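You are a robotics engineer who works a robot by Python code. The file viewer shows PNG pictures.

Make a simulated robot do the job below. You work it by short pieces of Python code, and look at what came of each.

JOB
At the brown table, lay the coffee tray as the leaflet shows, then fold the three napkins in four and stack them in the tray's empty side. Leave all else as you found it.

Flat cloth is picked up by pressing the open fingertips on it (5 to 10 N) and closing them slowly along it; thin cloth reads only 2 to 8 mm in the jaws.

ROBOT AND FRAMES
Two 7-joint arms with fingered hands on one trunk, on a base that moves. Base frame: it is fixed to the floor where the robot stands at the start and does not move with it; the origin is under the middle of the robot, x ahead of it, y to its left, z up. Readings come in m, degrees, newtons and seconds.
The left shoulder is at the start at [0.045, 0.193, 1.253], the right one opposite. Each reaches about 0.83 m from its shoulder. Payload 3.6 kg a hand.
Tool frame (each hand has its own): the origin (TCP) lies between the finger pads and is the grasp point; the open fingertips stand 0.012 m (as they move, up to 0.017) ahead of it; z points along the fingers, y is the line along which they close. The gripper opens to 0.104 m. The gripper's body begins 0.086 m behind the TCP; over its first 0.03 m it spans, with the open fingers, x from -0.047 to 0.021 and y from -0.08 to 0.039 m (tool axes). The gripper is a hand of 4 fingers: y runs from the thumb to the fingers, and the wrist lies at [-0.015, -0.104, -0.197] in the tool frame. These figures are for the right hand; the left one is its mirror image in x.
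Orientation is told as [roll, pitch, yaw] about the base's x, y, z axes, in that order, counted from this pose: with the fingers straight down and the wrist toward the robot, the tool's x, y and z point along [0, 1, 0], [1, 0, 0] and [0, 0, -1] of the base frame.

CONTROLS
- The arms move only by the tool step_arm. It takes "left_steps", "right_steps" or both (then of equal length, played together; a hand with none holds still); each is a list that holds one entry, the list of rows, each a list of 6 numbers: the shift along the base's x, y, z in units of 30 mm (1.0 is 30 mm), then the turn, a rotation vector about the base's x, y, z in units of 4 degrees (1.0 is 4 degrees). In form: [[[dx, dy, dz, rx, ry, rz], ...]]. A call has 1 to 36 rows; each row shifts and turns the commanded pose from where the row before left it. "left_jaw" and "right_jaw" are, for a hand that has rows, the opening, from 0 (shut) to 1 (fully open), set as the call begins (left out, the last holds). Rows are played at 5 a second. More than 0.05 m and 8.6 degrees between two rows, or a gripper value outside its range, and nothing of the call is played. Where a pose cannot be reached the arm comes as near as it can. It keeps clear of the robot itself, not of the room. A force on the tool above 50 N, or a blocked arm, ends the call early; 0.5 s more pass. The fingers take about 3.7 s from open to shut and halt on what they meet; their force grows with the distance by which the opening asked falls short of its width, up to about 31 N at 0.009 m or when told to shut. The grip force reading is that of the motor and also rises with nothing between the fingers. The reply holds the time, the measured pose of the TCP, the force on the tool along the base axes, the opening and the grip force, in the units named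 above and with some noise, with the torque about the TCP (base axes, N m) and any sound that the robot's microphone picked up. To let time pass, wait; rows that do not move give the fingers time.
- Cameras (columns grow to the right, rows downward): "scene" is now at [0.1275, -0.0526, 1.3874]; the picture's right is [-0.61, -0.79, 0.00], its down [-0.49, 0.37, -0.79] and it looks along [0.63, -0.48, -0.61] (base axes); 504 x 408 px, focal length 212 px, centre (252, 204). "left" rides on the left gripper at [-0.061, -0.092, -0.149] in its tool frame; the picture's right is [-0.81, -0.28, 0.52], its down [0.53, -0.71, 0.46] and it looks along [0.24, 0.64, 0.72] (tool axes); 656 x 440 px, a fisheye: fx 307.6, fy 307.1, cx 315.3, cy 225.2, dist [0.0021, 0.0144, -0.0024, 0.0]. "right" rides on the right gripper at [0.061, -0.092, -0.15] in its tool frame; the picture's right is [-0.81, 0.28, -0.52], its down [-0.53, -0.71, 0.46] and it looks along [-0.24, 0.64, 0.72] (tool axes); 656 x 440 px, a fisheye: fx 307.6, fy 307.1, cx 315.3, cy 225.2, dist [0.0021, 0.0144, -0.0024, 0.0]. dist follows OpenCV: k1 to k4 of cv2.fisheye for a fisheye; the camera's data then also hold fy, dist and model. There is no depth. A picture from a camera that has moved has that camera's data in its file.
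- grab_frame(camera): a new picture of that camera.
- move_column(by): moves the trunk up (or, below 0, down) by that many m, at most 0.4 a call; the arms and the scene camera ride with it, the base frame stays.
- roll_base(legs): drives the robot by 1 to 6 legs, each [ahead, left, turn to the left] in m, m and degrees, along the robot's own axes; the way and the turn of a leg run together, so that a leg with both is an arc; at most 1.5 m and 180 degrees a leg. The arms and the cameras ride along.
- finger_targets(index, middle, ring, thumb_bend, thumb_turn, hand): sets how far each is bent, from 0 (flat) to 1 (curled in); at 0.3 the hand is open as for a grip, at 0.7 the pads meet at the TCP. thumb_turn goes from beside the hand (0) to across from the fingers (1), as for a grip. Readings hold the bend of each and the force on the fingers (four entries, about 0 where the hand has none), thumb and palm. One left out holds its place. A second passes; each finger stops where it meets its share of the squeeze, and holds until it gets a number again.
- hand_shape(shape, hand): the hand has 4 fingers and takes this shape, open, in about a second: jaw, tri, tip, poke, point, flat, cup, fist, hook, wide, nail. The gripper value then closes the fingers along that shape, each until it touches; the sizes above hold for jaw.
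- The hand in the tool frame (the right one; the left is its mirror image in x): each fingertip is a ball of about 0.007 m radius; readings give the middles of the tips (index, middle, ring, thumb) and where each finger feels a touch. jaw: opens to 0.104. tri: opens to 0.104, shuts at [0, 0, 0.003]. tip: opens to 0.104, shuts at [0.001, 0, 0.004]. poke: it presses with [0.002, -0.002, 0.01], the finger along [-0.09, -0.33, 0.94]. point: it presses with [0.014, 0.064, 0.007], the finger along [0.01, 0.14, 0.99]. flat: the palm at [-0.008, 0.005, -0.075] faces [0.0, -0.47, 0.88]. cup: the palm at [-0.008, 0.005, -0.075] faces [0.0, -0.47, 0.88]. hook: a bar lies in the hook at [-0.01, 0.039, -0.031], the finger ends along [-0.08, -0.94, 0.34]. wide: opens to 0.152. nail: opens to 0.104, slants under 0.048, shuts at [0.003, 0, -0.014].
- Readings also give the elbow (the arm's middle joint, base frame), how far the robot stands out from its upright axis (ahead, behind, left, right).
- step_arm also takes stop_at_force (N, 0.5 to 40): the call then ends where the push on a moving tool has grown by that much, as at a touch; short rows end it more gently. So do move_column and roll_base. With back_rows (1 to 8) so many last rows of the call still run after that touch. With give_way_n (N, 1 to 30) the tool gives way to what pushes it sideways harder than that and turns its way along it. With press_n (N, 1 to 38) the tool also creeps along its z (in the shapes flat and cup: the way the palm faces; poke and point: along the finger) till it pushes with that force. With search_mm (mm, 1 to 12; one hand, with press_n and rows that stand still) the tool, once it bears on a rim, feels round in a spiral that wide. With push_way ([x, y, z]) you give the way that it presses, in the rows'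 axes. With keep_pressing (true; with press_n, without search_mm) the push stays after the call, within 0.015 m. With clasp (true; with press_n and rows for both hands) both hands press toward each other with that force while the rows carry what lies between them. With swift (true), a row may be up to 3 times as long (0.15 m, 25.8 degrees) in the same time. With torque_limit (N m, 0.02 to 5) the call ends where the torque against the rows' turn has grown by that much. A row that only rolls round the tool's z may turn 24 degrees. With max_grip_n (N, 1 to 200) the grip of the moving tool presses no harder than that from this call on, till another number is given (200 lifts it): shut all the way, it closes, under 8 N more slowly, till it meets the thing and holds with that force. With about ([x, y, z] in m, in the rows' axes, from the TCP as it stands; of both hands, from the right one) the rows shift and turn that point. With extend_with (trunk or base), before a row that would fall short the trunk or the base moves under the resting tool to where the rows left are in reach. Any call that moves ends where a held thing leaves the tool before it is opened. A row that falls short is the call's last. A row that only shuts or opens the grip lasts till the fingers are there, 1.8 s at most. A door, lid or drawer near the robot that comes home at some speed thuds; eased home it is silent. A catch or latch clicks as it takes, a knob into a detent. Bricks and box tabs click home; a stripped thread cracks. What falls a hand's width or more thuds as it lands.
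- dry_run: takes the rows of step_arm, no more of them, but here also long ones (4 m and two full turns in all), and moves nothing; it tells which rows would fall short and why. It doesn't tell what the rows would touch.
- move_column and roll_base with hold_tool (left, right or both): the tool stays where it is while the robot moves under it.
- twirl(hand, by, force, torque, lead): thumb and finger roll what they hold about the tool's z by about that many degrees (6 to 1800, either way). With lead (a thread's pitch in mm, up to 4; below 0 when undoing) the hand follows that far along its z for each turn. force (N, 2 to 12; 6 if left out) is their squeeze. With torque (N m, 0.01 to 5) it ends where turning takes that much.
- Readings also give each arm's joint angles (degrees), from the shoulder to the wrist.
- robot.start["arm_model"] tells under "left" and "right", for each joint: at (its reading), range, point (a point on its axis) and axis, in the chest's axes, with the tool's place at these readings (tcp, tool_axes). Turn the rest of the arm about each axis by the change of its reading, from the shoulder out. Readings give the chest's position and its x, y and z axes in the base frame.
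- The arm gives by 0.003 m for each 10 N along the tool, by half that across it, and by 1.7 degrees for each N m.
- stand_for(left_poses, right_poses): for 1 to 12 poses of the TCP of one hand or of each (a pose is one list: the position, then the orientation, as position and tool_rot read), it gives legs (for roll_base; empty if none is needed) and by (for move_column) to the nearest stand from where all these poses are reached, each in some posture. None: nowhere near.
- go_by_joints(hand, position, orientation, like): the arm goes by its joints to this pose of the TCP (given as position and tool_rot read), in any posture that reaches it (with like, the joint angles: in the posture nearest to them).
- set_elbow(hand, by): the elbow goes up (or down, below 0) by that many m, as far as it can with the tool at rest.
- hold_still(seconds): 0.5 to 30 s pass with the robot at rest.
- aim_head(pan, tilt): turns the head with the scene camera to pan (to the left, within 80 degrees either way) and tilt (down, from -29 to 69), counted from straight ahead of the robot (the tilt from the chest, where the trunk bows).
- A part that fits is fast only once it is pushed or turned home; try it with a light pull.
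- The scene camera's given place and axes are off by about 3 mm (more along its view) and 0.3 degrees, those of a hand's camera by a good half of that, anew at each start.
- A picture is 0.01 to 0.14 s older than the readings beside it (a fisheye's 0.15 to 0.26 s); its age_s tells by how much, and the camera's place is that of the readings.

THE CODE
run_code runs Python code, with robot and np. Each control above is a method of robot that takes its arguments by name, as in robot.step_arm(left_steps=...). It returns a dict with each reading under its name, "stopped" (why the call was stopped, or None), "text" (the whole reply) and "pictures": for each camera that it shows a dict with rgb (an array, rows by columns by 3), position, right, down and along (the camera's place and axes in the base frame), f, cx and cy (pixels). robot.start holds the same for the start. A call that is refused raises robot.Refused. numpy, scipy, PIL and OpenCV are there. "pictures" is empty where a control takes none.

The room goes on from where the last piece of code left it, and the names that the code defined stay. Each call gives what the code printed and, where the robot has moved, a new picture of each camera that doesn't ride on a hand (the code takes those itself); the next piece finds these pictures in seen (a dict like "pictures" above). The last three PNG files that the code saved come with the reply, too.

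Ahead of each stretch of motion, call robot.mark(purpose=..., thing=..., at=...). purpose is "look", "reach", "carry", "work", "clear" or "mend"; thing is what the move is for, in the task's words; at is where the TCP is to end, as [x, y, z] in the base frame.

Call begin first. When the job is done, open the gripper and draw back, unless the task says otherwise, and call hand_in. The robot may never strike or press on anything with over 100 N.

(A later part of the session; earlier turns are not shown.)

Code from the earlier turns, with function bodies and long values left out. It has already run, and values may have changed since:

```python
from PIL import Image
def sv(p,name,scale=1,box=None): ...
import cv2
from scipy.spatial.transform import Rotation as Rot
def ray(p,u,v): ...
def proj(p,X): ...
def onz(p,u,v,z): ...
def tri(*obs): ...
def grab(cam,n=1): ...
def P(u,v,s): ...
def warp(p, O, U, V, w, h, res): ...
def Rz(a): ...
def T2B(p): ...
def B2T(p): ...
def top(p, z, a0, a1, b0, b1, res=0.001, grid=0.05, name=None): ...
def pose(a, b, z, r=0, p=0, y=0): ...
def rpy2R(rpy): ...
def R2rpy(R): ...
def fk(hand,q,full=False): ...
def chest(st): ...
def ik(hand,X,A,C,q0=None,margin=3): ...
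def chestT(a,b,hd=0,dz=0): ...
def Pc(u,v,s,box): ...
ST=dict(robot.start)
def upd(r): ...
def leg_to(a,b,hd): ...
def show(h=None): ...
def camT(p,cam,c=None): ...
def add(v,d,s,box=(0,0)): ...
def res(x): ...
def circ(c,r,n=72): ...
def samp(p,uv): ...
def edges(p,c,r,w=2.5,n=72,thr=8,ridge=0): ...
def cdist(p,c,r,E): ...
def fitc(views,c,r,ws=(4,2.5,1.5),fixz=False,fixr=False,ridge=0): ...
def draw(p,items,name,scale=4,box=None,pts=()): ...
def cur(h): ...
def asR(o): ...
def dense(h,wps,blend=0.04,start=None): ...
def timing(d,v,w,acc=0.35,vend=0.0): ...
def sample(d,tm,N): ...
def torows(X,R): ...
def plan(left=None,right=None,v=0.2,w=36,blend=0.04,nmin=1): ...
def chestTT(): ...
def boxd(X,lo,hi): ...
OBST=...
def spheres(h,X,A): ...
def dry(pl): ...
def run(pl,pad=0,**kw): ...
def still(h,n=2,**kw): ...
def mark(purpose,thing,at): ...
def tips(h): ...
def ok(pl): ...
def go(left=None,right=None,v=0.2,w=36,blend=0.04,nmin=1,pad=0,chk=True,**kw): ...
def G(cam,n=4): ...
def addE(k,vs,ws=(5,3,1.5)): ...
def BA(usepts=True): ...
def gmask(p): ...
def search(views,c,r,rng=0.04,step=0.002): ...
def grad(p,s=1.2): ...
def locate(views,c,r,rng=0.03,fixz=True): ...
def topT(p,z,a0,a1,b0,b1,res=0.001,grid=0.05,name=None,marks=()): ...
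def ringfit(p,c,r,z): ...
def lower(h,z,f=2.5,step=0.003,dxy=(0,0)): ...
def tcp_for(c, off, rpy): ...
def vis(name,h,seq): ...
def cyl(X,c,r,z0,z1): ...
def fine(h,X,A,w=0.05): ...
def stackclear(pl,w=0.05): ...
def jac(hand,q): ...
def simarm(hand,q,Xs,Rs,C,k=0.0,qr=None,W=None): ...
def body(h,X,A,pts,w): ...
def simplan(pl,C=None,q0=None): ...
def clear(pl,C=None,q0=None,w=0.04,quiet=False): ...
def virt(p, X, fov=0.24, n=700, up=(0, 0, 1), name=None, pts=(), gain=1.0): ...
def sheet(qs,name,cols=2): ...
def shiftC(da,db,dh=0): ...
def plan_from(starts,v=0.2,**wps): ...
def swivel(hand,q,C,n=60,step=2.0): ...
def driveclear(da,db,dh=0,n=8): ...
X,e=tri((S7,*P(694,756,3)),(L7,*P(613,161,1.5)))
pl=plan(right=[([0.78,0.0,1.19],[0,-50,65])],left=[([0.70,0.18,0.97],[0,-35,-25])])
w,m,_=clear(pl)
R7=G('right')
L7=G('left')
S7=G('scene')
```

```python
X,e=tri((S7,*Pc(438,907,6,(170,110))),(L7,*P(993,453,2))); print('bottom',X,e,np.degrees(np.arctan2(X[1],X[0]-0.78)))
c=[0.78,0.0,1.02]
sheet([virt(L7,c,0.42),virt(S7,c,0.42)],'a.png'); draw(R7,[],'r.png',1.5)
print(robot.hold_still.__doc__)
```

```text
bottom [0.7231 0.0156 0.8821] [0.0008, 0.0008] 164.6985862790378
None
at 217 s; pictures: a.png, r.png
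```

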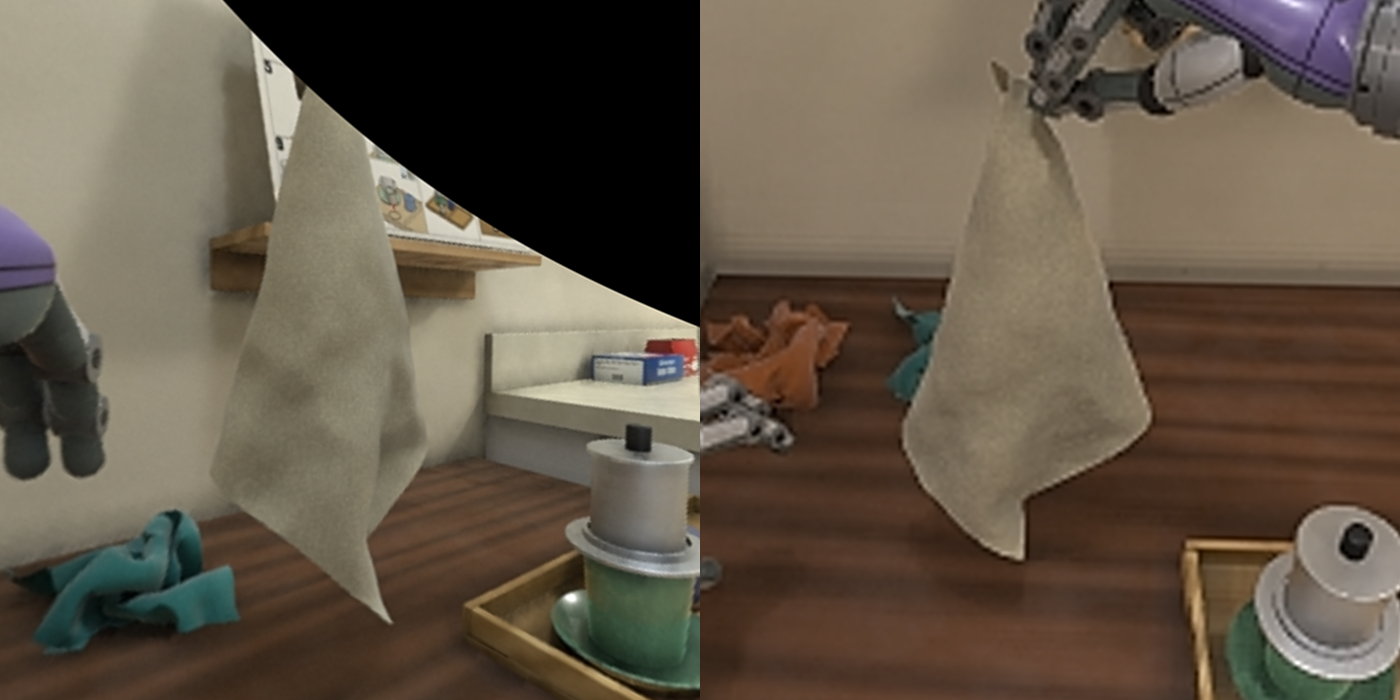

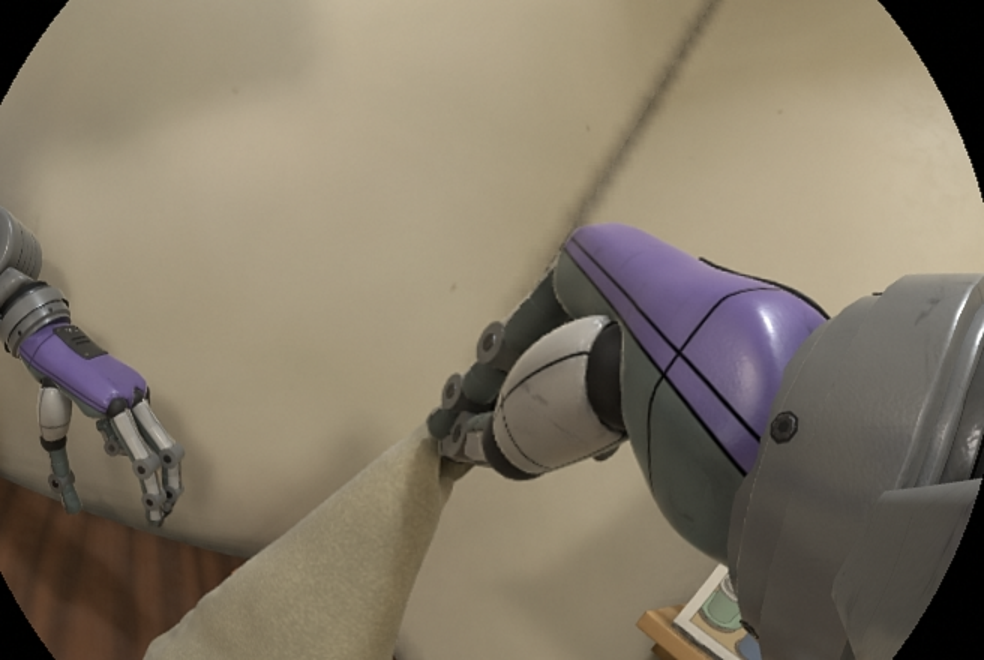

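```python
for ro,lp,lo in [([0,-50,125],[0.76,0.13,0.98],[0,-15,-60]),([0,-50,135],[0.76,0.12,0.98],[0,-10,-70]),([0,-60,135],[0.78,0.13,0.96],[0,0,-70])]:
    pl=plan(right=[([0.66,0.0,1.19],ro)],left=[(lp,lo)]); clear(pl); print(ok(pl))
```

```text
left 12 rows; near: {'lwall': (-0.041, 7, 'fore')} jmargin 13 (j4 row 0) end el [0.44 0.35 1.03] q [ 45.  35. -15. 103.  73. -74. -35.]
right 12 rows; near: {} jmargin 31 (j3 row 7) end el [ 0.58 -0.35  1.31] q [ 122.   31. -115.   80.   14.   80.   75.]
True
left 14 rows; near: {'lwall': (-0.046, 7, 'fore')} jmargin 13 (j4 row 0) end el [0.47 0.34 1.05] q [ 53.  34. -21.  97.  77. -81. -41.]
right 14 rows; near: {} jmargin 22 (j6 row 14) end el [ 0.6  -0.31  1.3 ] q [ 120.   24. -114.   70.   13.   93.   76.]
True
left 14 rows; near: {'lwall': (-0.041, 7, 'fore')} jmargin 13 (j4 row 0) end el [0.5  0.33 1.06] q [ 59.  30. -26.  89.  69. -86. -41.]
right 14 rows; near: {} jmargin 19 (j6 row 14) end el [ 0.6  -0.31  1.27] q [ 114.   24. -110.   67.   17.   96.   75.]
True
at 217 s; pictures: scene
```

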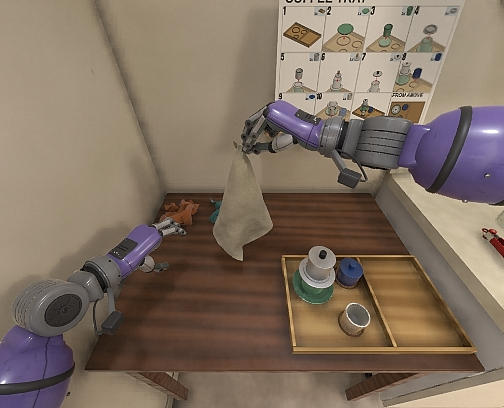

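```python
def held_shift(da,db,dh=0,n=8):
    q={h:np.array(ST[h+'_joint angles']) for h in('left','right')}
    for f in np.linspace(0,1,n)[1:]:
        C2,_,_=shiftC(da*f,db*f,dh*f)
        for h in q: X,A=cur(h); q[h]=simarm(h,q[h],[X],Rot.from_matrix([A]),C2)[0][0]
    return C2,q
C2,q2=held_shift(0,-0.09); print(q2)
for ro,lp,lo in [([0,-50,125],[0.76,0.13,0.98],[0,-15,-60]),([0,-55,130],[0.76,0.13,0.97],[0,-10,-70])]:
    pl=plan(right=[([0.66,0.0,1.19],ro)],left=[(lp,lo)]); clear(pl,C2,q2)
# later poses: folding
for rp,ro,lp,lo in [([0.80,-0.02,0.82],[0,0,0],[0.80,0.20,0.82],[0,0,0]),([0.56,-0.02,0.82],[0,0,20],[0.56,0.20,0.82],[0,0,0]),([0.70,-0.02,1.05],[0,-40,20],[0.70,0.20,1.05],[0,-40,0])]:
    pl=plan(right=[([0.72,-0.02,1.1],[0,-40,20]),(rp,ro)],left=[([0.72,0.2,1.05],[0,-40,0]),(lp,lo)]); clear(pl,C2,q2)
```

```text
{'left': array([ -1.1587,  35.0008,  20.1249, 121.7299,  72.515 , -40.5485, -32.038 ]), 'right': array([106.1171,  37.3509, -89.6654, 105.7515,  28.4856,  -4.0135,  59.1756])}
left 12 rows; near: {'lwall': (-0.003, 7, 'fore')} jmargin 22 (j4 row 0) end el [0.42 0.31 1.07] q [ 44.  47. -13.  96.  88. -72. -46.]
right 12 rows; near: {} jmargin 33 (j3 row 9) end el [ 0.6  -0.37  1.31] q [ 121.   19. -114.   75.   19.   73.   74.]
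left 13 rows; near: {'lwall': (-0.006, 6, 'fore')} jmargin 22 (j4 row 0) end el [0.45 0.3  1.08] q [ 52.  45. -19.  88.  89. -80. -55.]
right 13 rows; near: {} jmargin 33 (j6 row 13) end el [ 0.61 -0.35  1.28] q [ 117.   16. -111.   68.   19.   82.   75.]
left 17 rows; near: {} jmargin 9 (j4 row 6) end el [0.41 0.19 0.98] q [ 34.  18.   3.  87.  20. -67.  -4.]
right 17 rows; near: {'set': (0.03, 17, 'fore')} jmargin 14 (j4 row 7) end el [ 0.55 -0.28  1.06] q [ 69.   2. -75.  69.  14. -71.  70.]
arms apart 0.034 (17, 'hand', 'hand')
left 18 rows; near: {} jmargin 5 (j4 row 8) end el [0.17 0.18 0.99] q [-13.  15.  19. 130.  26. -65.  -5.]
right 18 rows; near: {} jmargin 13 (j4 row 9) end el [ 0.48 -0.36  1.01] q [ 55.  17. -91. 116.   0. -88.  75.]
left 12 rows; near: {} jmargin 3 (j4 row 12) end el [0.26 0.19 0.96] q [  6.  17.  25. 141.  31. -55.  -2.]
right 12 rows; near: {} jmargin 14 (j4 row 10) end el [ 0.54 -0.39  1.08] q [ 72.  22. -84. 130. -18. -86.  74.]
at 217 s; pictures: none, as the robot has not moved
```

```python
upd(robot.roll_base(legs=[leg_to(0.26,-0.10,0)],hold_tool='both')); show()
for s_,q,el in swivel('left',ST['left_joint angles'],chestTT())[::6]: print(s_,q.round(),el.round(3))
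```

```text
left T [0.7005 0.1797 0.9704] [ -0.1 -34.9 -24.8] w 0.0687 gf 0.0 F [ 0.3 -0.3 -0.2] ff [0.1, 0.1, 0.0, 0.1, 0.1, 0.1] el [0.245 0.277 1.008] q [-0.9, 34.4, 19.9, 122.1, 71.6, -41.0, -31.6]
right T [ 0.7804 -0.0003  1.1899] [  0.3 -50.2  64.8] w 0.0 gf 19.4 F [ 0.5 -0.4 -0.1] ff [0.1, 0.0, 0.1, 0.0, 0.0, 0.0] el [ 0.567 -0.461  1.241] q [106.0, 37.7, -89.8, 106.0, 28.5, -3.8, 59.1]
base [ 0.2589 -0.1043] -0.1 chest [ 0.2847 -0.1007  1.2613] t 219.2 stop None
-60 [  45.  -20.   65.  122.   43. -107.  -72.] [0.446 0.012 0.988]
-54 [  39.  -17.   59.  122.   47. -102.  -67.] [0.422 0.026 0.972]
-48 [ 33. -13.  54. 122.  51. -97. -62.] [0.396 0.044 0.959]
-42 [ 28.  -9.  48. 122.  55. -91. -58.] [0.371 0.066 0.95 ]
-36 [ 23.  -4.  43. 122.  58. -85. -54.] [0.345 0.091 0.944]
-30 [ 18.   2.  39. 122.  61. -78. -50.] [0.321 0.119 0.943]
-24 [ 14.   8.  34. 122.  64. -71. -46.] [0.299 0.149 0.947]
-18 [ 10.  14.  30. 122.  67. -64. -42.] [0.28  0.181 0.955]
-12 [  6.  20.  26. 122.  69. -56. -39.] [0.264 0.213 0.969]
-6 [  2.  27.  23. 122.  70. -49. -35.] [0.252 0.246 0.987]
1 [ -1.  36.  19. 122.  72. -40. -31.] [0.243 0.281 1.013]
7 [ -4.  43.  17. 122.  72. -32. -27.] [0.241 0.31  1.038]
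13 [ -7.  50.  14. 122.  71. -25. -22.] [0.243 0.334 1.066]
19 [ -9.  56.  12. 122.  69. -18. -15.] [0.248 0.354 1.092]
25 [-11.  61.  10. 122.  63. -13.  -7.] [0.254 0.367 1.113]
31 [-12.  64.   9. 122.  57. -10.   1.] [0.26  0.375 1.127]
37 [-13.  66.   8. 122.  49.  -8.  10.] [0.264 0.379 1.137]
43 [-14.  68.   8. 122.  41.  -7.  19.] [0.267 0.383 1.144]
49 [-14.  69.   7. 122.  33.  -6.  28.] [0.269 0.385 1.149]
55 [-15.  70.   7. 122.  25.  -6.  36.] [0.271 0.387 1.153]
at 219 s; pictures: scene
```

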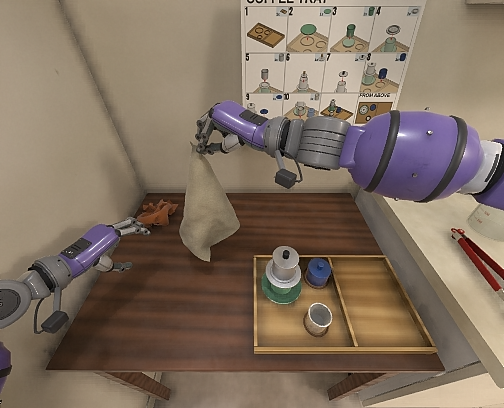

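```python
upd(robot.set_elbow(hand='left',by=-0.04)); show('left')
pl=plan(right=[([0.67,0.0,1.19],[0,-55,132])],left=[([0.76,0.14,0.97],[0,-10,-65])],w=30); w,m,_=clear(pl); assert w>0.015 and ok(pl)
run(pl,pad=6); show()
R7=G('right');L7=G('left');S7=G('scene'); draw(L7,[],'l.png',2); c=[0.67,0.0,1.02]
sheet([virt(L7,c,0.42),virt(S7,c,0.42)],'a.png')
```

```text
left T [0.7003 0.18   0.9702] [ -0.1 -34.9 -24.8] w 0.0687 gf 0.1 F [ 0.2 -0.2  0.1] ff [0.1, 0.0, 0.0, 0.1, 0.1, 0.1] el [0.26  0.224 0.973] q [4.7, 22.6, 25.4, 122.1, 69.3, -53.9, -37.8]
base [ 0.2588 -0.1043] -0.1 chest [ 0.2849 -0.1003  1.2608] t 221.2 stop None
left 15 rows; near: {'lwall': (0.026, 6, 'hand')} jmargin 22 (j4 row 0) end el [0.44 0.29 1.05] q [ 47.  39.  -8.  91.  81. -85. -51.]
right 15 rows; near: {} jmargin 28 (j6 row 15) end el [ 0.61 -0.34  1.28] q [ 116.   13. -111.   62.   18.   87.   76.]
['left_mean force: [0.29, -0.23, -0.07]', 'right_mean force: [0.33, -0.19, 0.18]', "left joints allow a turn about the tool's z of: [130.0, -120.0]", "right joints allow a turn about the tool's z of: [110.0, -30.0]"]
left T [0.7601 0.1396 0.9702] [ -0.1  -9.8 -64.7] w 0.0687 gf 0.2 F [ 0.2 -0.  -0.1] ff [0.0, 0.1, 0.1, 0.1, 0.1, 0.0] el [0.443 0.286 1.053] q [46.5, 39.2, -8.0, 91.1, 80.4, -84.7, -50.7]
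right T [ 0.6702 -0.0001  1.1897] [  0.1 -54.8 132. ] w 0.0 gf 20.3 F [ 0.3 -0.1  0.1] ff [0.0, 0.0, 0.1, 0.0, 0.0, 0.1] el [ 0.613 -0.336  1.278] q [114.8, 12.9, -110.2, 61.4, 17.1, 86.9, 76.5]
base [ 0.2588 -0.1043] -0.1 chest [ 0.2844 -0.1004  1.2619] t 225.5 stop None
at 226 s; pictures: scene, l.png, a.png
```

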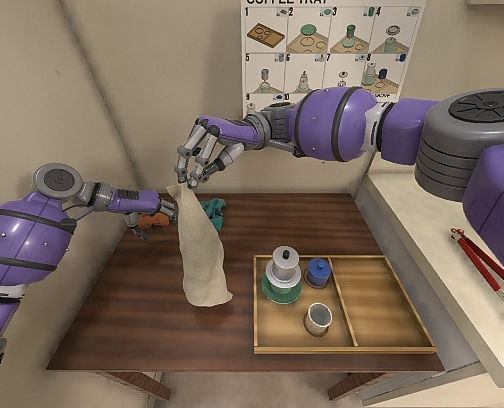

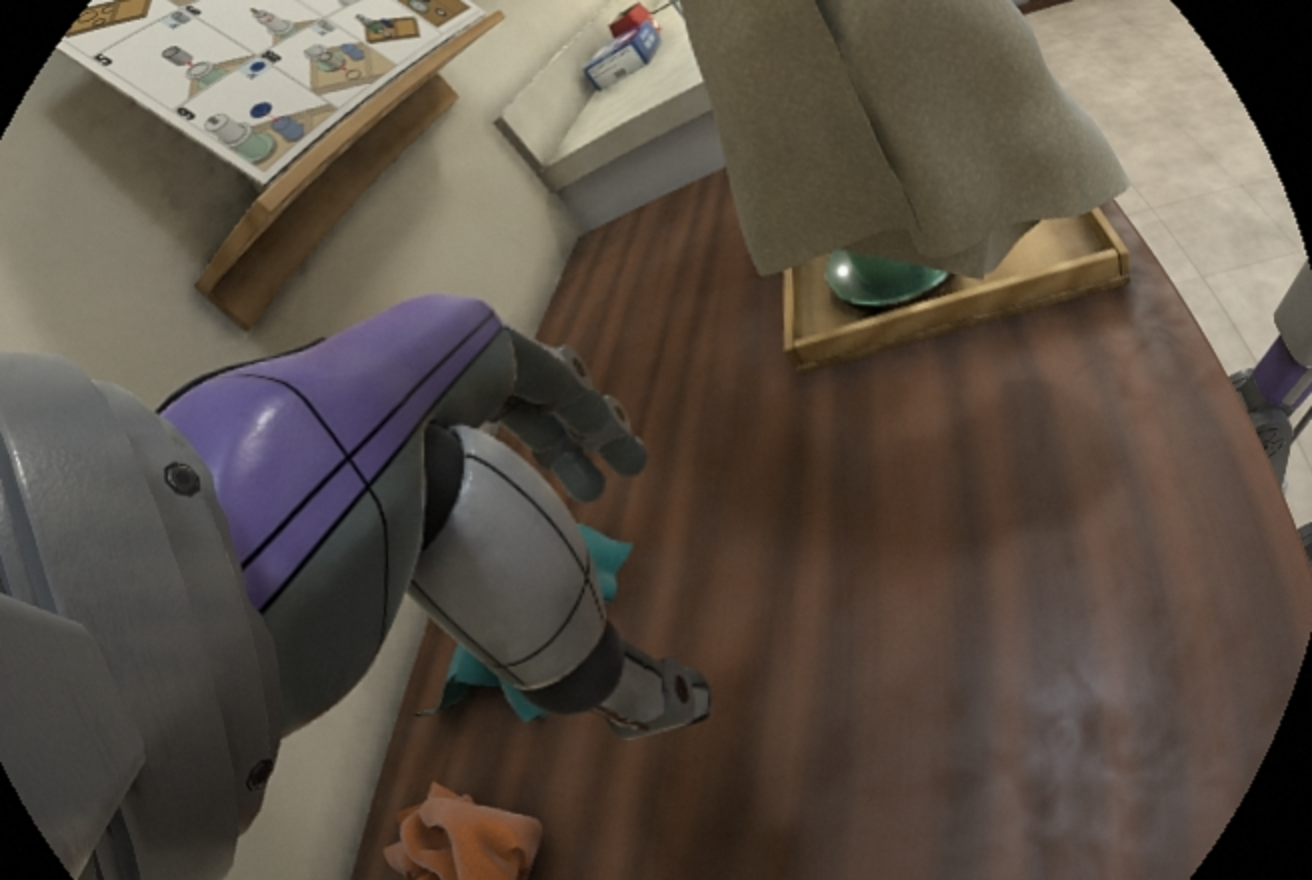

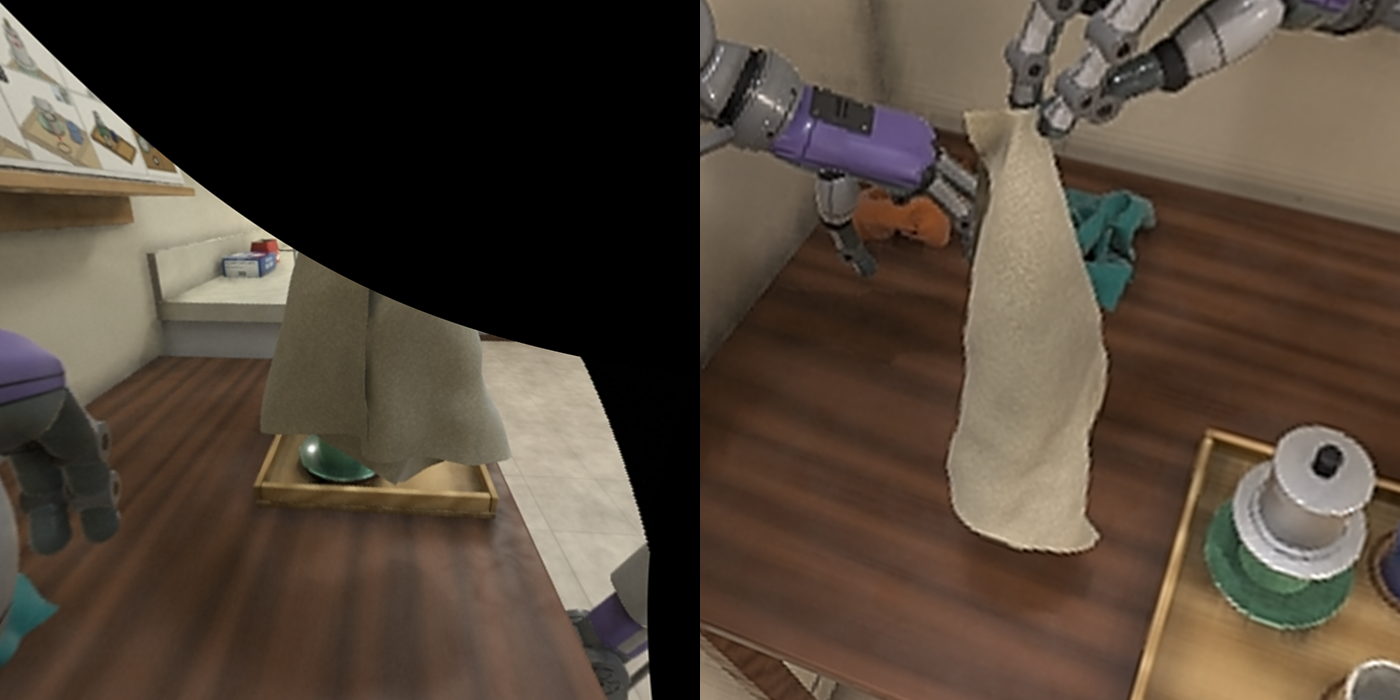

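```python
show()
```

```text
left T [0.7601 0.1396 0.9702] [ -0.1  -9.8 -64.7] w 0.0687 gf 0.2 F [ 0.2 -0.  -0.1] ff [0.0, 0.1, 0.1, 0.1, 0.1, 0.0] el [0.443 0.286 1.053] q [46.5, 39.2, -8.0, 91.1, 80.4, -84.7, -50.7]
right T [ 0.6702 -0.0001  1.1897] [  0.1 -54.8 132. ] w 0.0 gf 20.3 F [ 0.3 -0.1  0.1] ff [0.0, 0.0, 0.1, 0.0, 0.0, 0.1] el [ 0.613 -0.336  1.278] q [114.8, 12.9, -110.2, 61.4, 17.1, 86.9, 76.5]
base [ 0.2588 -0.1043] -0.1 chest [ 0.2844 -0.1004  1.2619] t 225.5 stop None
at 226 s; pictures: none, as the robot has not moved
```

```python
S8=G('scene',6); L8=G('left',6); R8=G('right',6)
Image.fromarray(S8['rgb']).resize((1512,1224),Image.BICUBIC).save('s.png')
Image.fromarray(L8['rgb']).resize((1312,880),Image.BICUBIC).save('l.png')
Image.fromarray(R8['rgb']).resize((1312,880),Image.BICUBIC).save('r.png')
print(S8['position'],L8['position'],R8['position'])
```

```text
[ 0.3981 -0.0998  1.3849] [0.6536 0.2179 1.1016] [ 0.7437 -0.17    1.2017]
at 226 s; pictures: s.png, l.png, r.png
```

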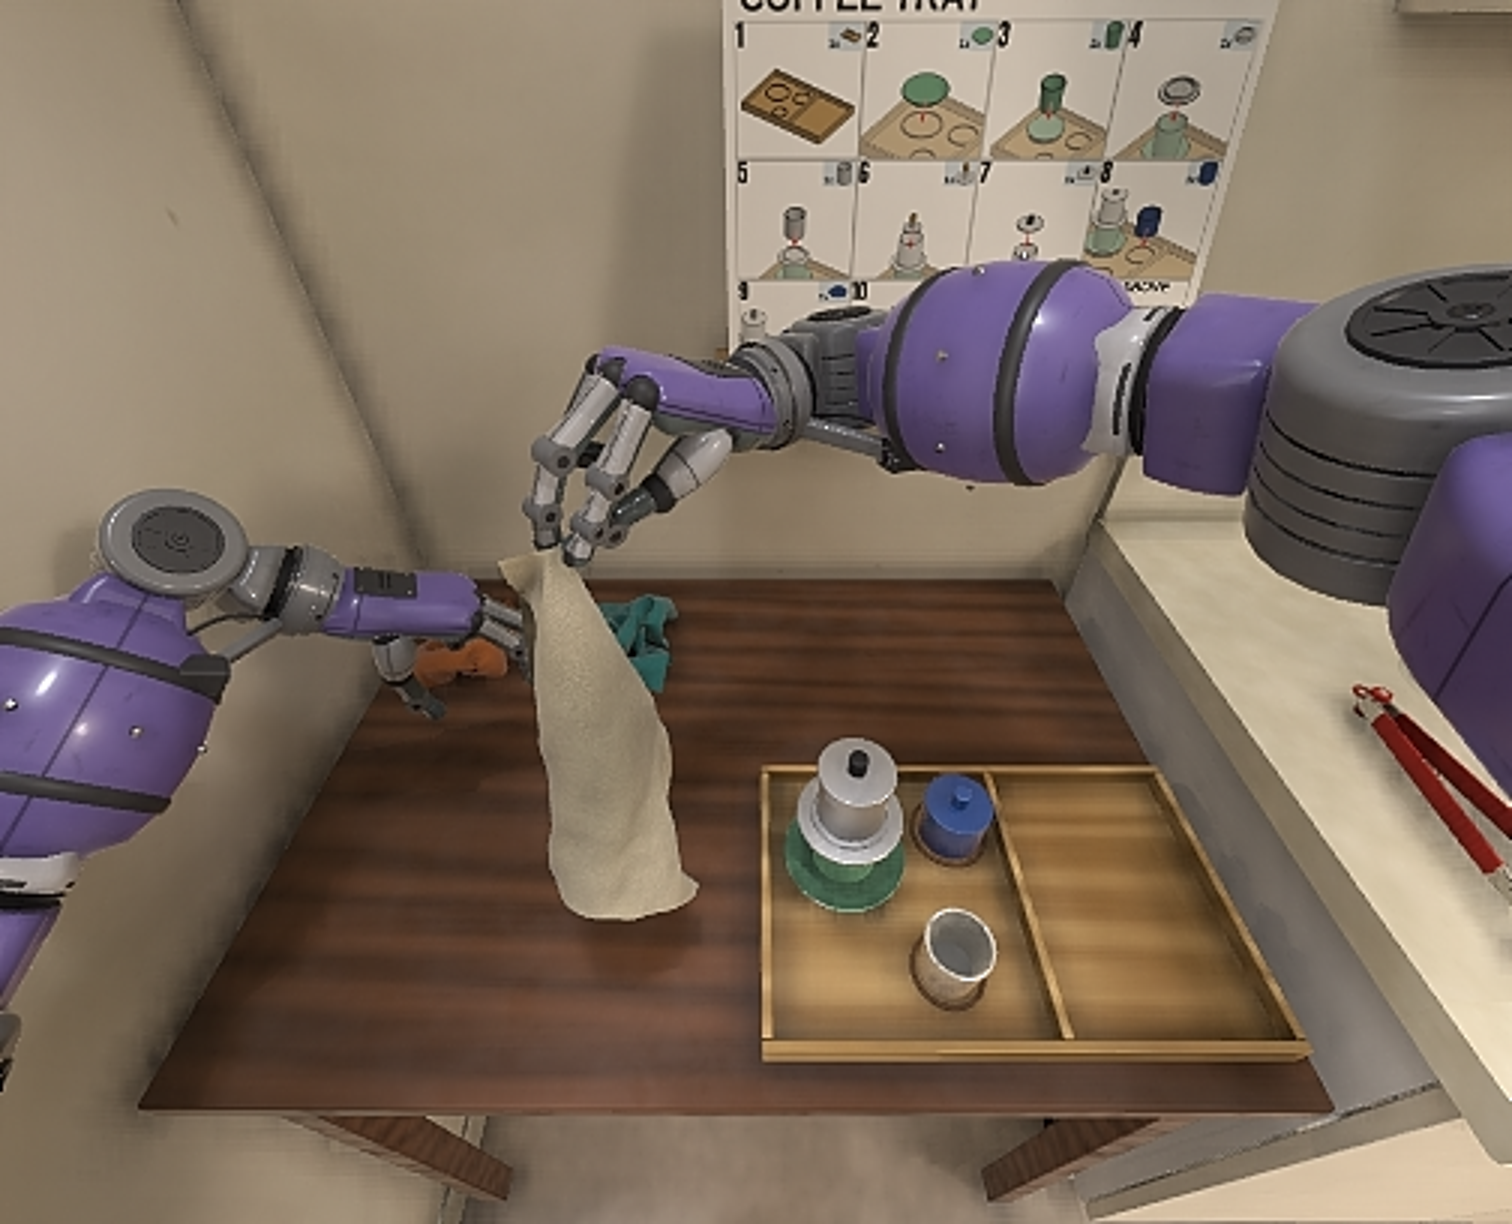

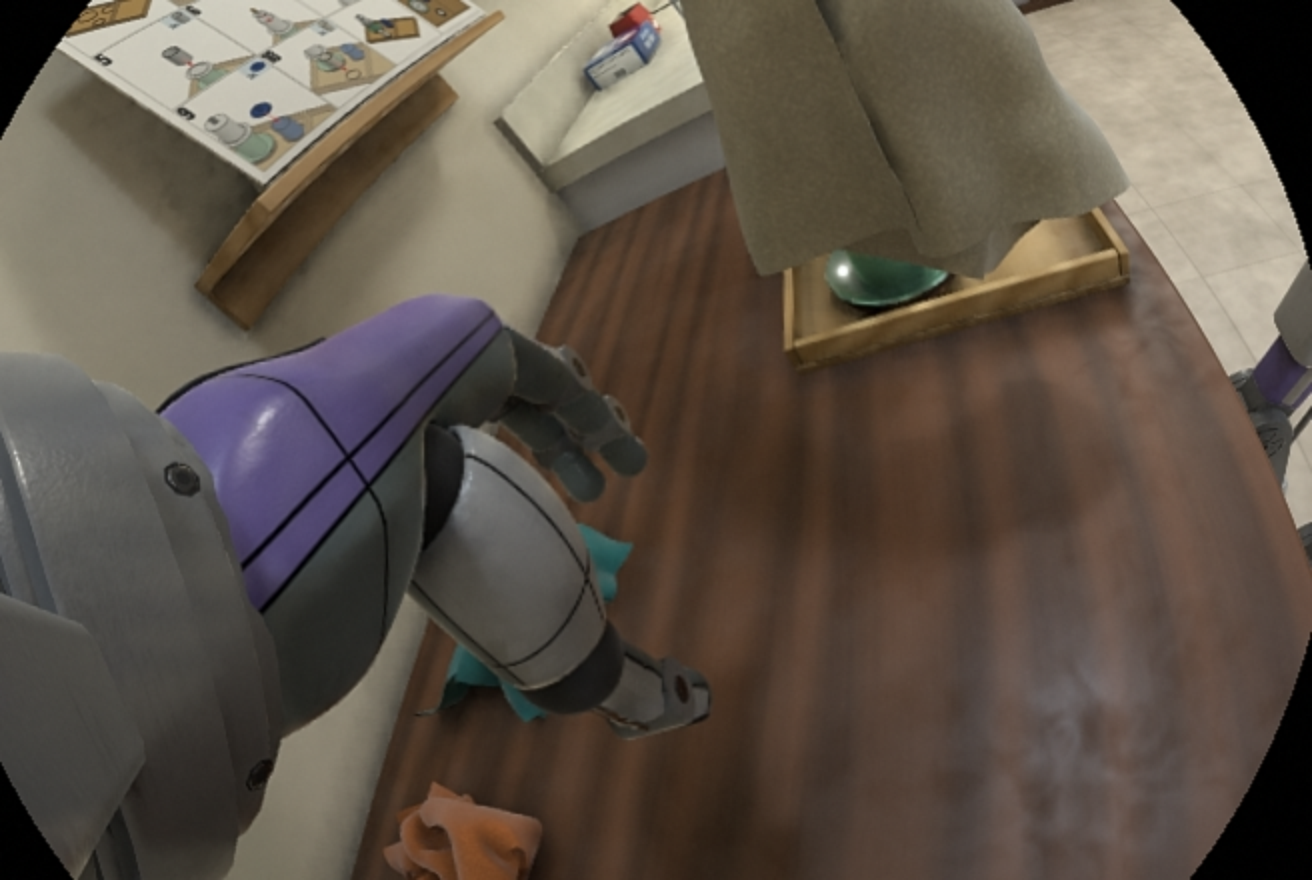

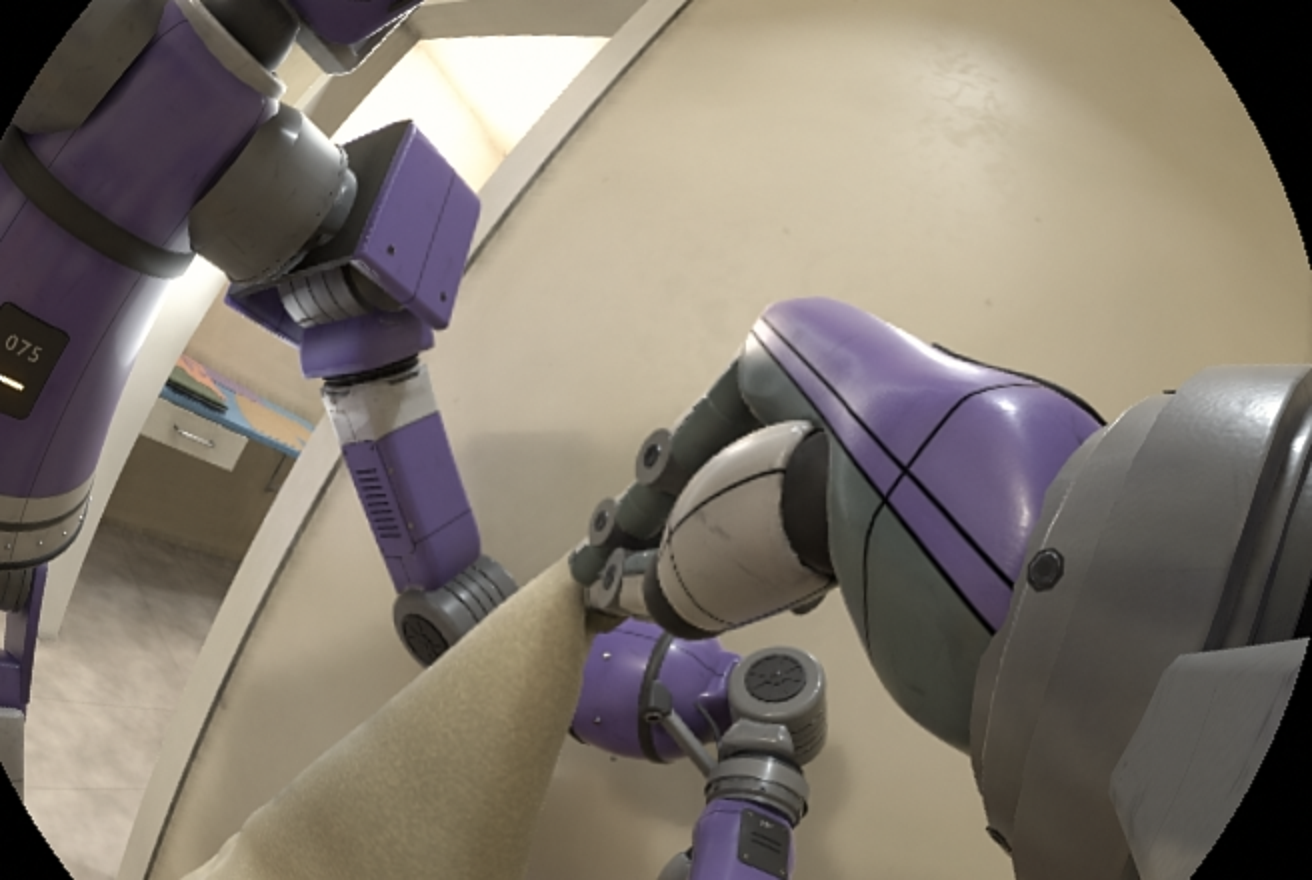

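```python
q=virt(L8,[0.665,0.02,0.97],0.22,1000,gain=1.5,name='v.png')
im=np.array(Image.fromarray(L8['rgb']).crop((330,0,590,170)).resize((1300,850),Image.BICUBIC)).astype(float)
im=np.clip((im-40)*2.2,0,255).astype(np.uint8); Image.fromarray(im).save('l.png')
```

```text
at 226 s; pictures: v.png, l.png
```

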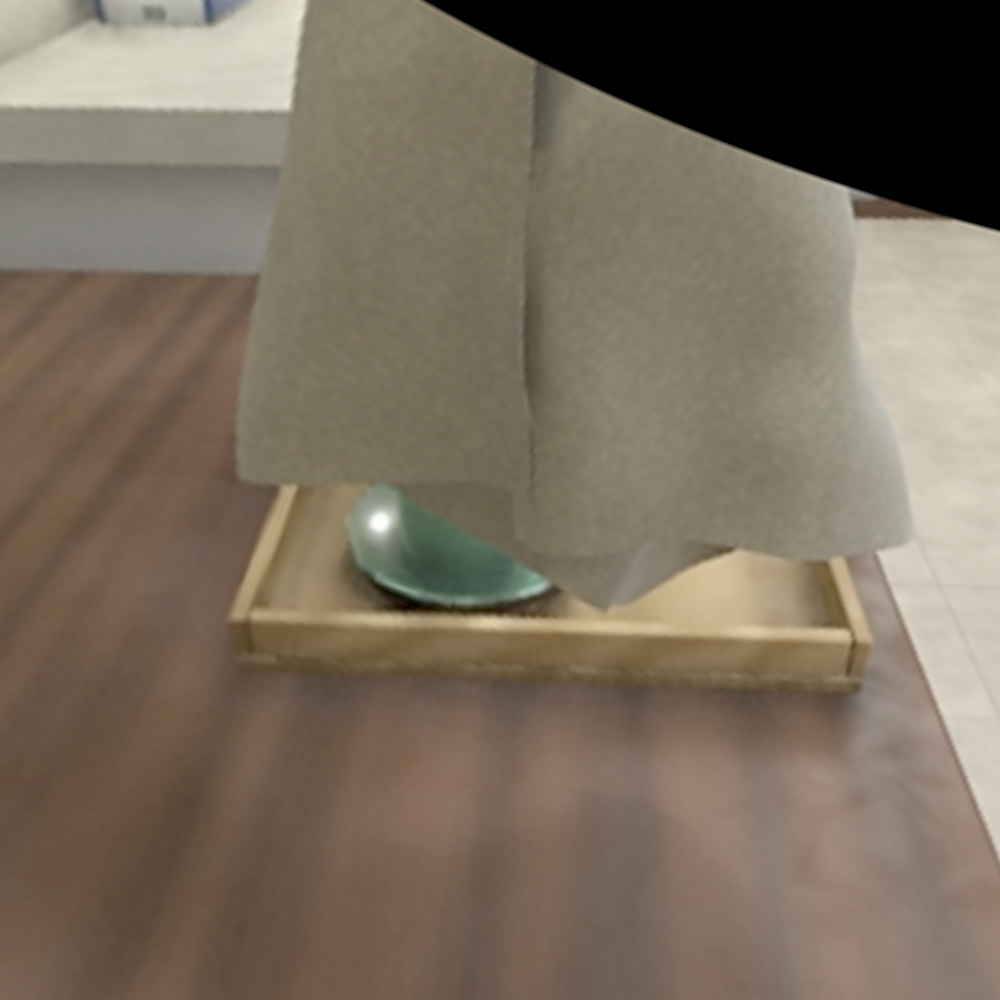

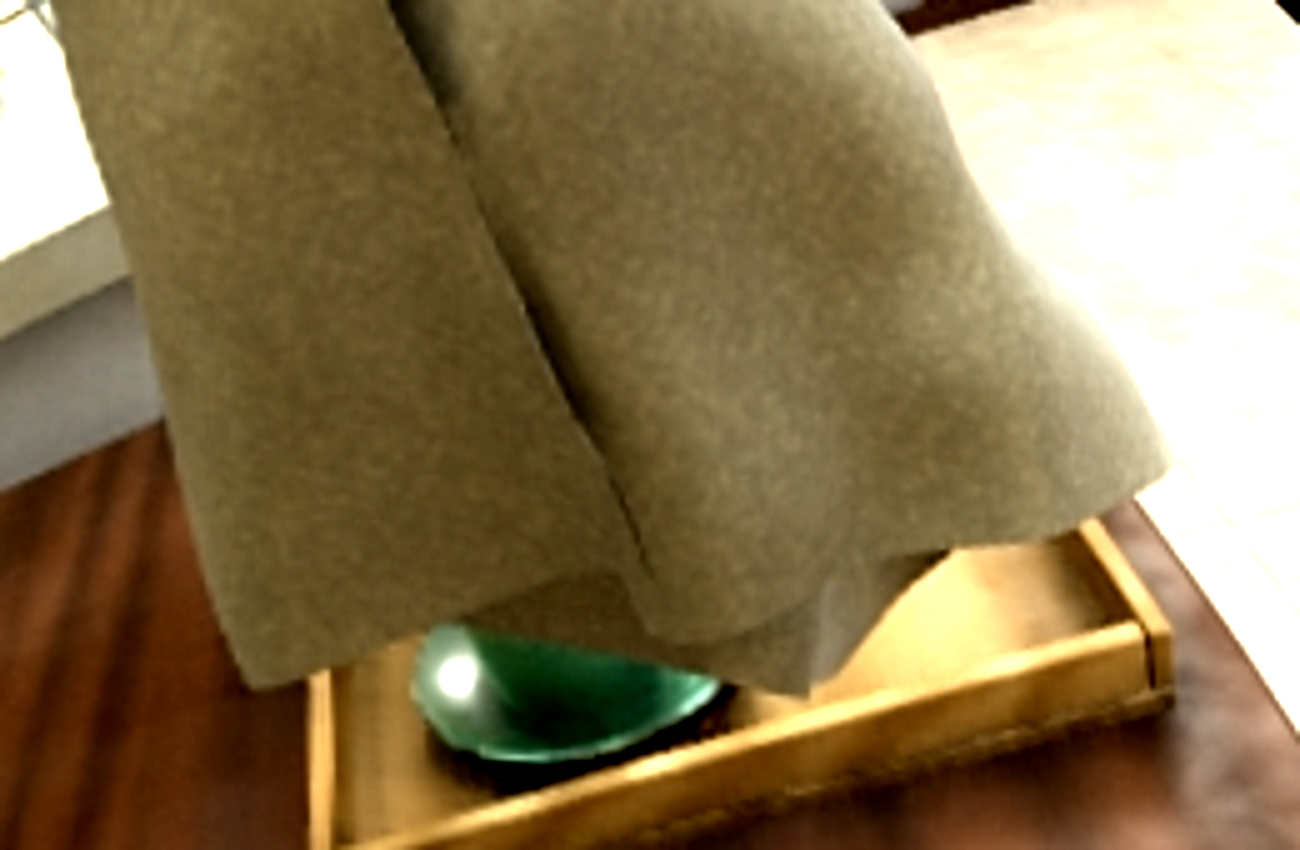

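```python
import time
qL=q
qS=virt(S8,[0.665,0.0,1.0],0.30,1000,gain=1.2)
im=qS['show'].copy(); X0=cur('right')[0]
pts={'farlobe':(240,478),'edge':(532,497),'nearcurl':(522,546),'tip':(607,608),'nearlobe':(912,540),'hemmid':(800,558)}
cols=[(255,0,0),(0,255,0),(0,0,255),(255,255,0),(255,0,255),(0,255,255)]
for (k,(u,v)),c in zip(pts.items(),cols):
    o,d=ray(qL,u,v); s=''
    for t in np.arange(0.16,0.40,0.02):
        X=o+d*t; p=proj(qS,X); cv2.circle(im,(int(p[0]),int(p[1])),3,c,-1); cv2.putText(im,'%d'%round(t*100),(int(p[0]),int(p[1])-5),0,0.4,c,1)
        s+=' %d:%.3f'%(round(t*100),np.linalg.norm(X-X0))
    print(k,o.round(3),d.round(3),s)
Image.fromarray(im).save('v.png')
```

```text
farlobe [0.654 0.218 1.102] [ 0.28  -0.806 -0.521]  16:0.195 18:0.199 20:0.204 22:0.212 24:0.221 26:0.231 28:0.242 30:0.255 32:0.268 34:0.282 36:0.297 38:0.313
edge [0.654 0.218 1.102] [ 0.018 -0.835 -0.551]  16:0.196 18:0.200 20:0.205 22:0.212 24:0.221 26:0.232 28:0.243 30:0.256 32:0.269 34:0.283 36:0.298 38:0.314
nearcurl [0.654 0.218 1.102] [ 0.026 -0.809 -0.588]  16:0.203 18:0.207 20:0.214 22:0.221 24:0.231 26:0.241 28:0.253 30:0.266 32:0.279 34:0.294 36:0.309 38:0.324
tip [0.654 0.218 1.102] [-0.054 -0.775 -0.63 ]  16:0.213 18:0.218 20:0.225 22:0.233 24:0.243 26:0.254 28:0.266 30:0.279 32:0.293 34:0.308 36:0.323 38:0.338
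nearlobe [0.654 0.218 1.102] [-0.312 -0.778 -0.545]  16:0.210 18:0.215 20:0.221 22:0.230 24:0.239 26:0.250 28:0.262 30:0.275 32:0.289 34:0.303 36:0.318 38:0.334
hemmid [0.654 0.218 1.102] [-0.222 -0.787 -0.575]  16:0.209 18:0.214 20:0.221 22:0.229 24:0.238 26:0.249 28:0.261 30:0.274 32:0.288 34:0.302 36:0.317 38:0.333
at 226 s; pictures: v.png
```

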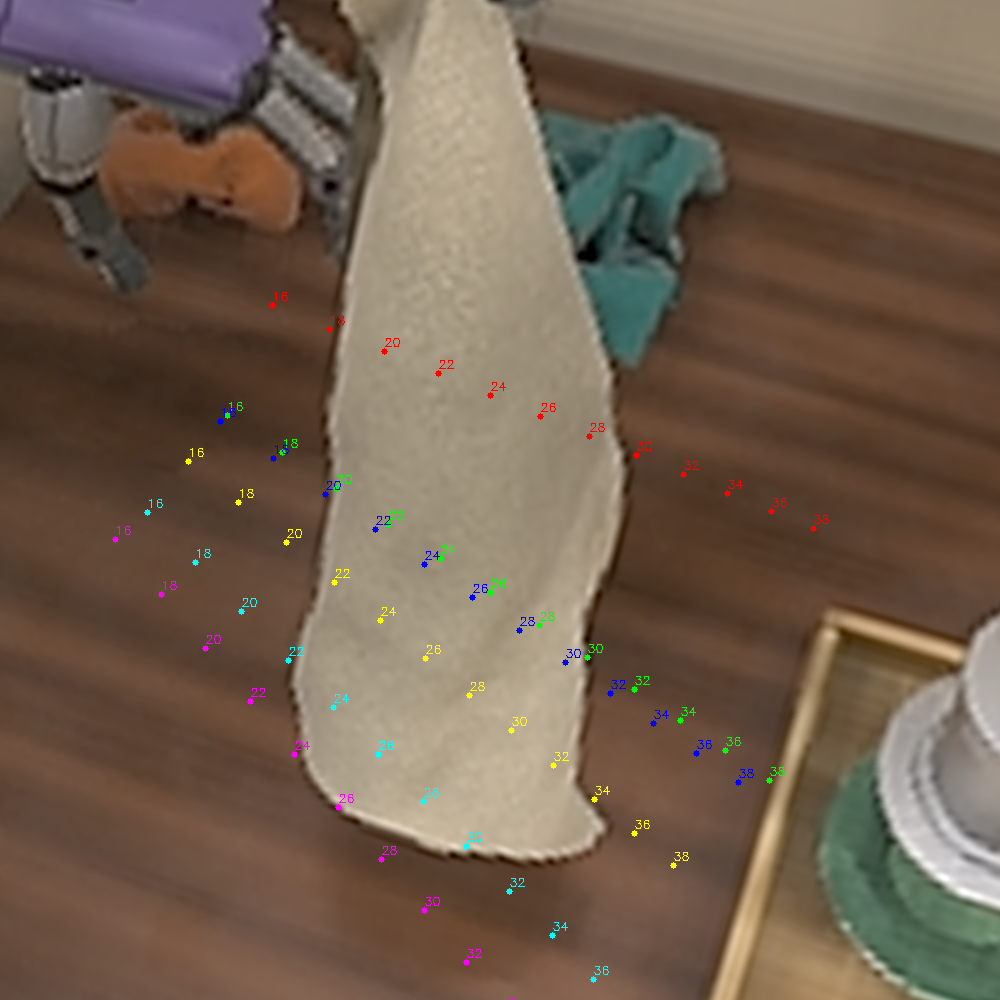

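```python
for rp in ([-35,0,0],[-35,-10,-15],[-30,-15,-25]):
    pl=plan(left=[((0.71,0.17,0.99),rp)],right=[((0.71,0.0,1.18),(0,-55,35))],v=0.15,w=36)
    w,ap,qq=clear(pl); print(rp,w,ap,ok(pl))
print(OBST)
```

```text
left 16 rows; near: {'lwall': (0.018, 12, 'hand')} jmargin 30 (j6 row 0) end el [0.34 0.3  1.02] q [ 22.  39.  15. 113.  68. -77.  20.]
right 16 rows; near: {} jmargin 9 (j4 row 16) end el [ 0.52 -0.38  1.04] q [ 61.  20. -56. 135.  -8. -63.  48.]
[-35, 0, 0] 0.018 0.16433540091277007 True
left 16 rows; near: {'lwall': (-0.01, 16, 'hand')} jmargin 30 (j6 row 0) end el [0.35 0.3  1.02] q [ 23.  39.  15. 105.  83. -75.  -4.]
right 16 rows; near: {} jmargin 9 (j4 row 16) end el [ 0.52 -0.38  1.04] q [ 61.  20. -56. 135.  -8. -63.  48.]
[-35, -10, -15] -0.01 0.1643173777431813 True
left 16 rows; near: {'lwall': (-0.017, 16, 'hand')} jmargin 30 (j6 row 0) end el [0.36 0.3  1.02] q [ 25.  40.  14. 102.  88. -76. -17.]
right 16 rows; near: {} jmargin 9 (j4 row 16) end el [ 0.52 -0.38  1.04] q [ 61.  20. -56. 135.  -8. -63.  48.]
[-30, -15, -25] -0.017 0.16396500591979882 True
{'shelf': ([0.96, -0.52, 1.11], [1.13, -0.045, 1.5]), 'cleat': ([1.09, -0.52, 1.07], [1.13, -0.045, 1.12]), 'wall': ([1.125, -2, 0], [2, 2, 3]), 'lwall': ([-2, 0.378, 0], [2, 1, 3]), 'counter': ([0.48, -2, 0], [1.13, -0.555, 0.915]), 'table': ([0.495, -0.522, 0.76], [1.12, 0.365, 0.801])}
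at 226 s; pictures: scene
```

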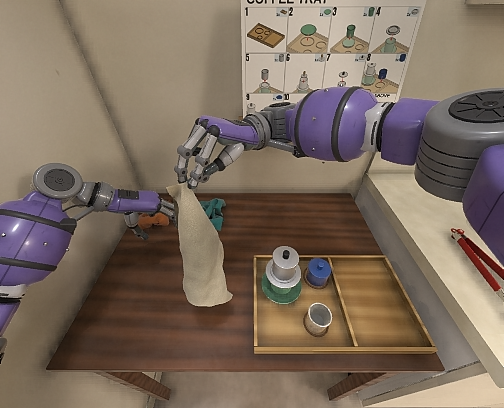

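```python
pl=plan(left=[((0.77,0.16,0.98),(-25,-10,5))],right=[((0.78,-0.02,1.17),(0,-55,35))],v=0.15,w=36)
w,ap,qq=clear(pl); o=ok(pl); print(w,ap,o)
if w>0.025 and ap>0.05 and o:
    mark('reach','beige napkin',(0.77,0.16,0.98))
    run(pl,pad=3); show()
    S9=G('scene',6); L9=G('left',6); R9=G('right',6)
    Image.fromarray(S9['rgb']).resize((1512,1224),Image.BICUBIC).save('s.png')
    Image.fromarray(L9['rgb']).resize((1312,880),Image.BICUBIC).save('l.png')
    Image.fromarray(R9['rgb']).resize((1312,880),Image.BICUBIC).save('r.png')
```

```text
left 16 rows; near: {'lwall': (0.032, 3, 'fore')} jmargin 30 (j6 row 0) end el [0.37 0.26 1.  ] q [ 28.  31.   8. 113.  47. -71.  19.]
right 16 rows; near: {} jmargin 21 (j4 row 16) end el [ 0.52 -0.39  1.05] q [ 62.  23. -51. 123.  -1. -49.  46.]
0.032 0.16349706194474603 True
['left_mean force: [-0.04, -0.15, -0.04]', 'right_mean force: [0.26, -0.47, -0.25]', "left joints allow a turn about the tool's z of: [190.0, -70.0]", "right joints allow a turn about the tool's z of: [80.0, -180.0]"]
left T [0.7699 0.161  0.9804] [-24.7 -10.5   4.8] w 0.0687 gf 0.1 F [-0.  -0.2  0. ] ff [0.1, 0.1, 0.1, 0.0, 0.0, 0.0] el [0.372 0.255 0.996] q [27.7, 30.7, 8.4, 113.3, 46.4, -71.1, 18.6]
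right T [ 0.7803 -0.0199  1.1706] [  0.3 -55.2  34.5] w 0.0 gf 19.8 F [ 0.4 -0.3 -0.3] ff [0.0, 0.1, 0.0, 0.0, 0.1, 0.0] el [ 0.525 -0.399  1.059] q [64.0, 24.1, -52.6, 123.4, -2.2, -49.3, 49.1]
base [ 0.2588 -0.1043] -0.1 chest [ 0.2849 -0.1004  1.2609] t 229.4 stop None
at 230 s; pictures: scene, s.png, l.png, r.png
```

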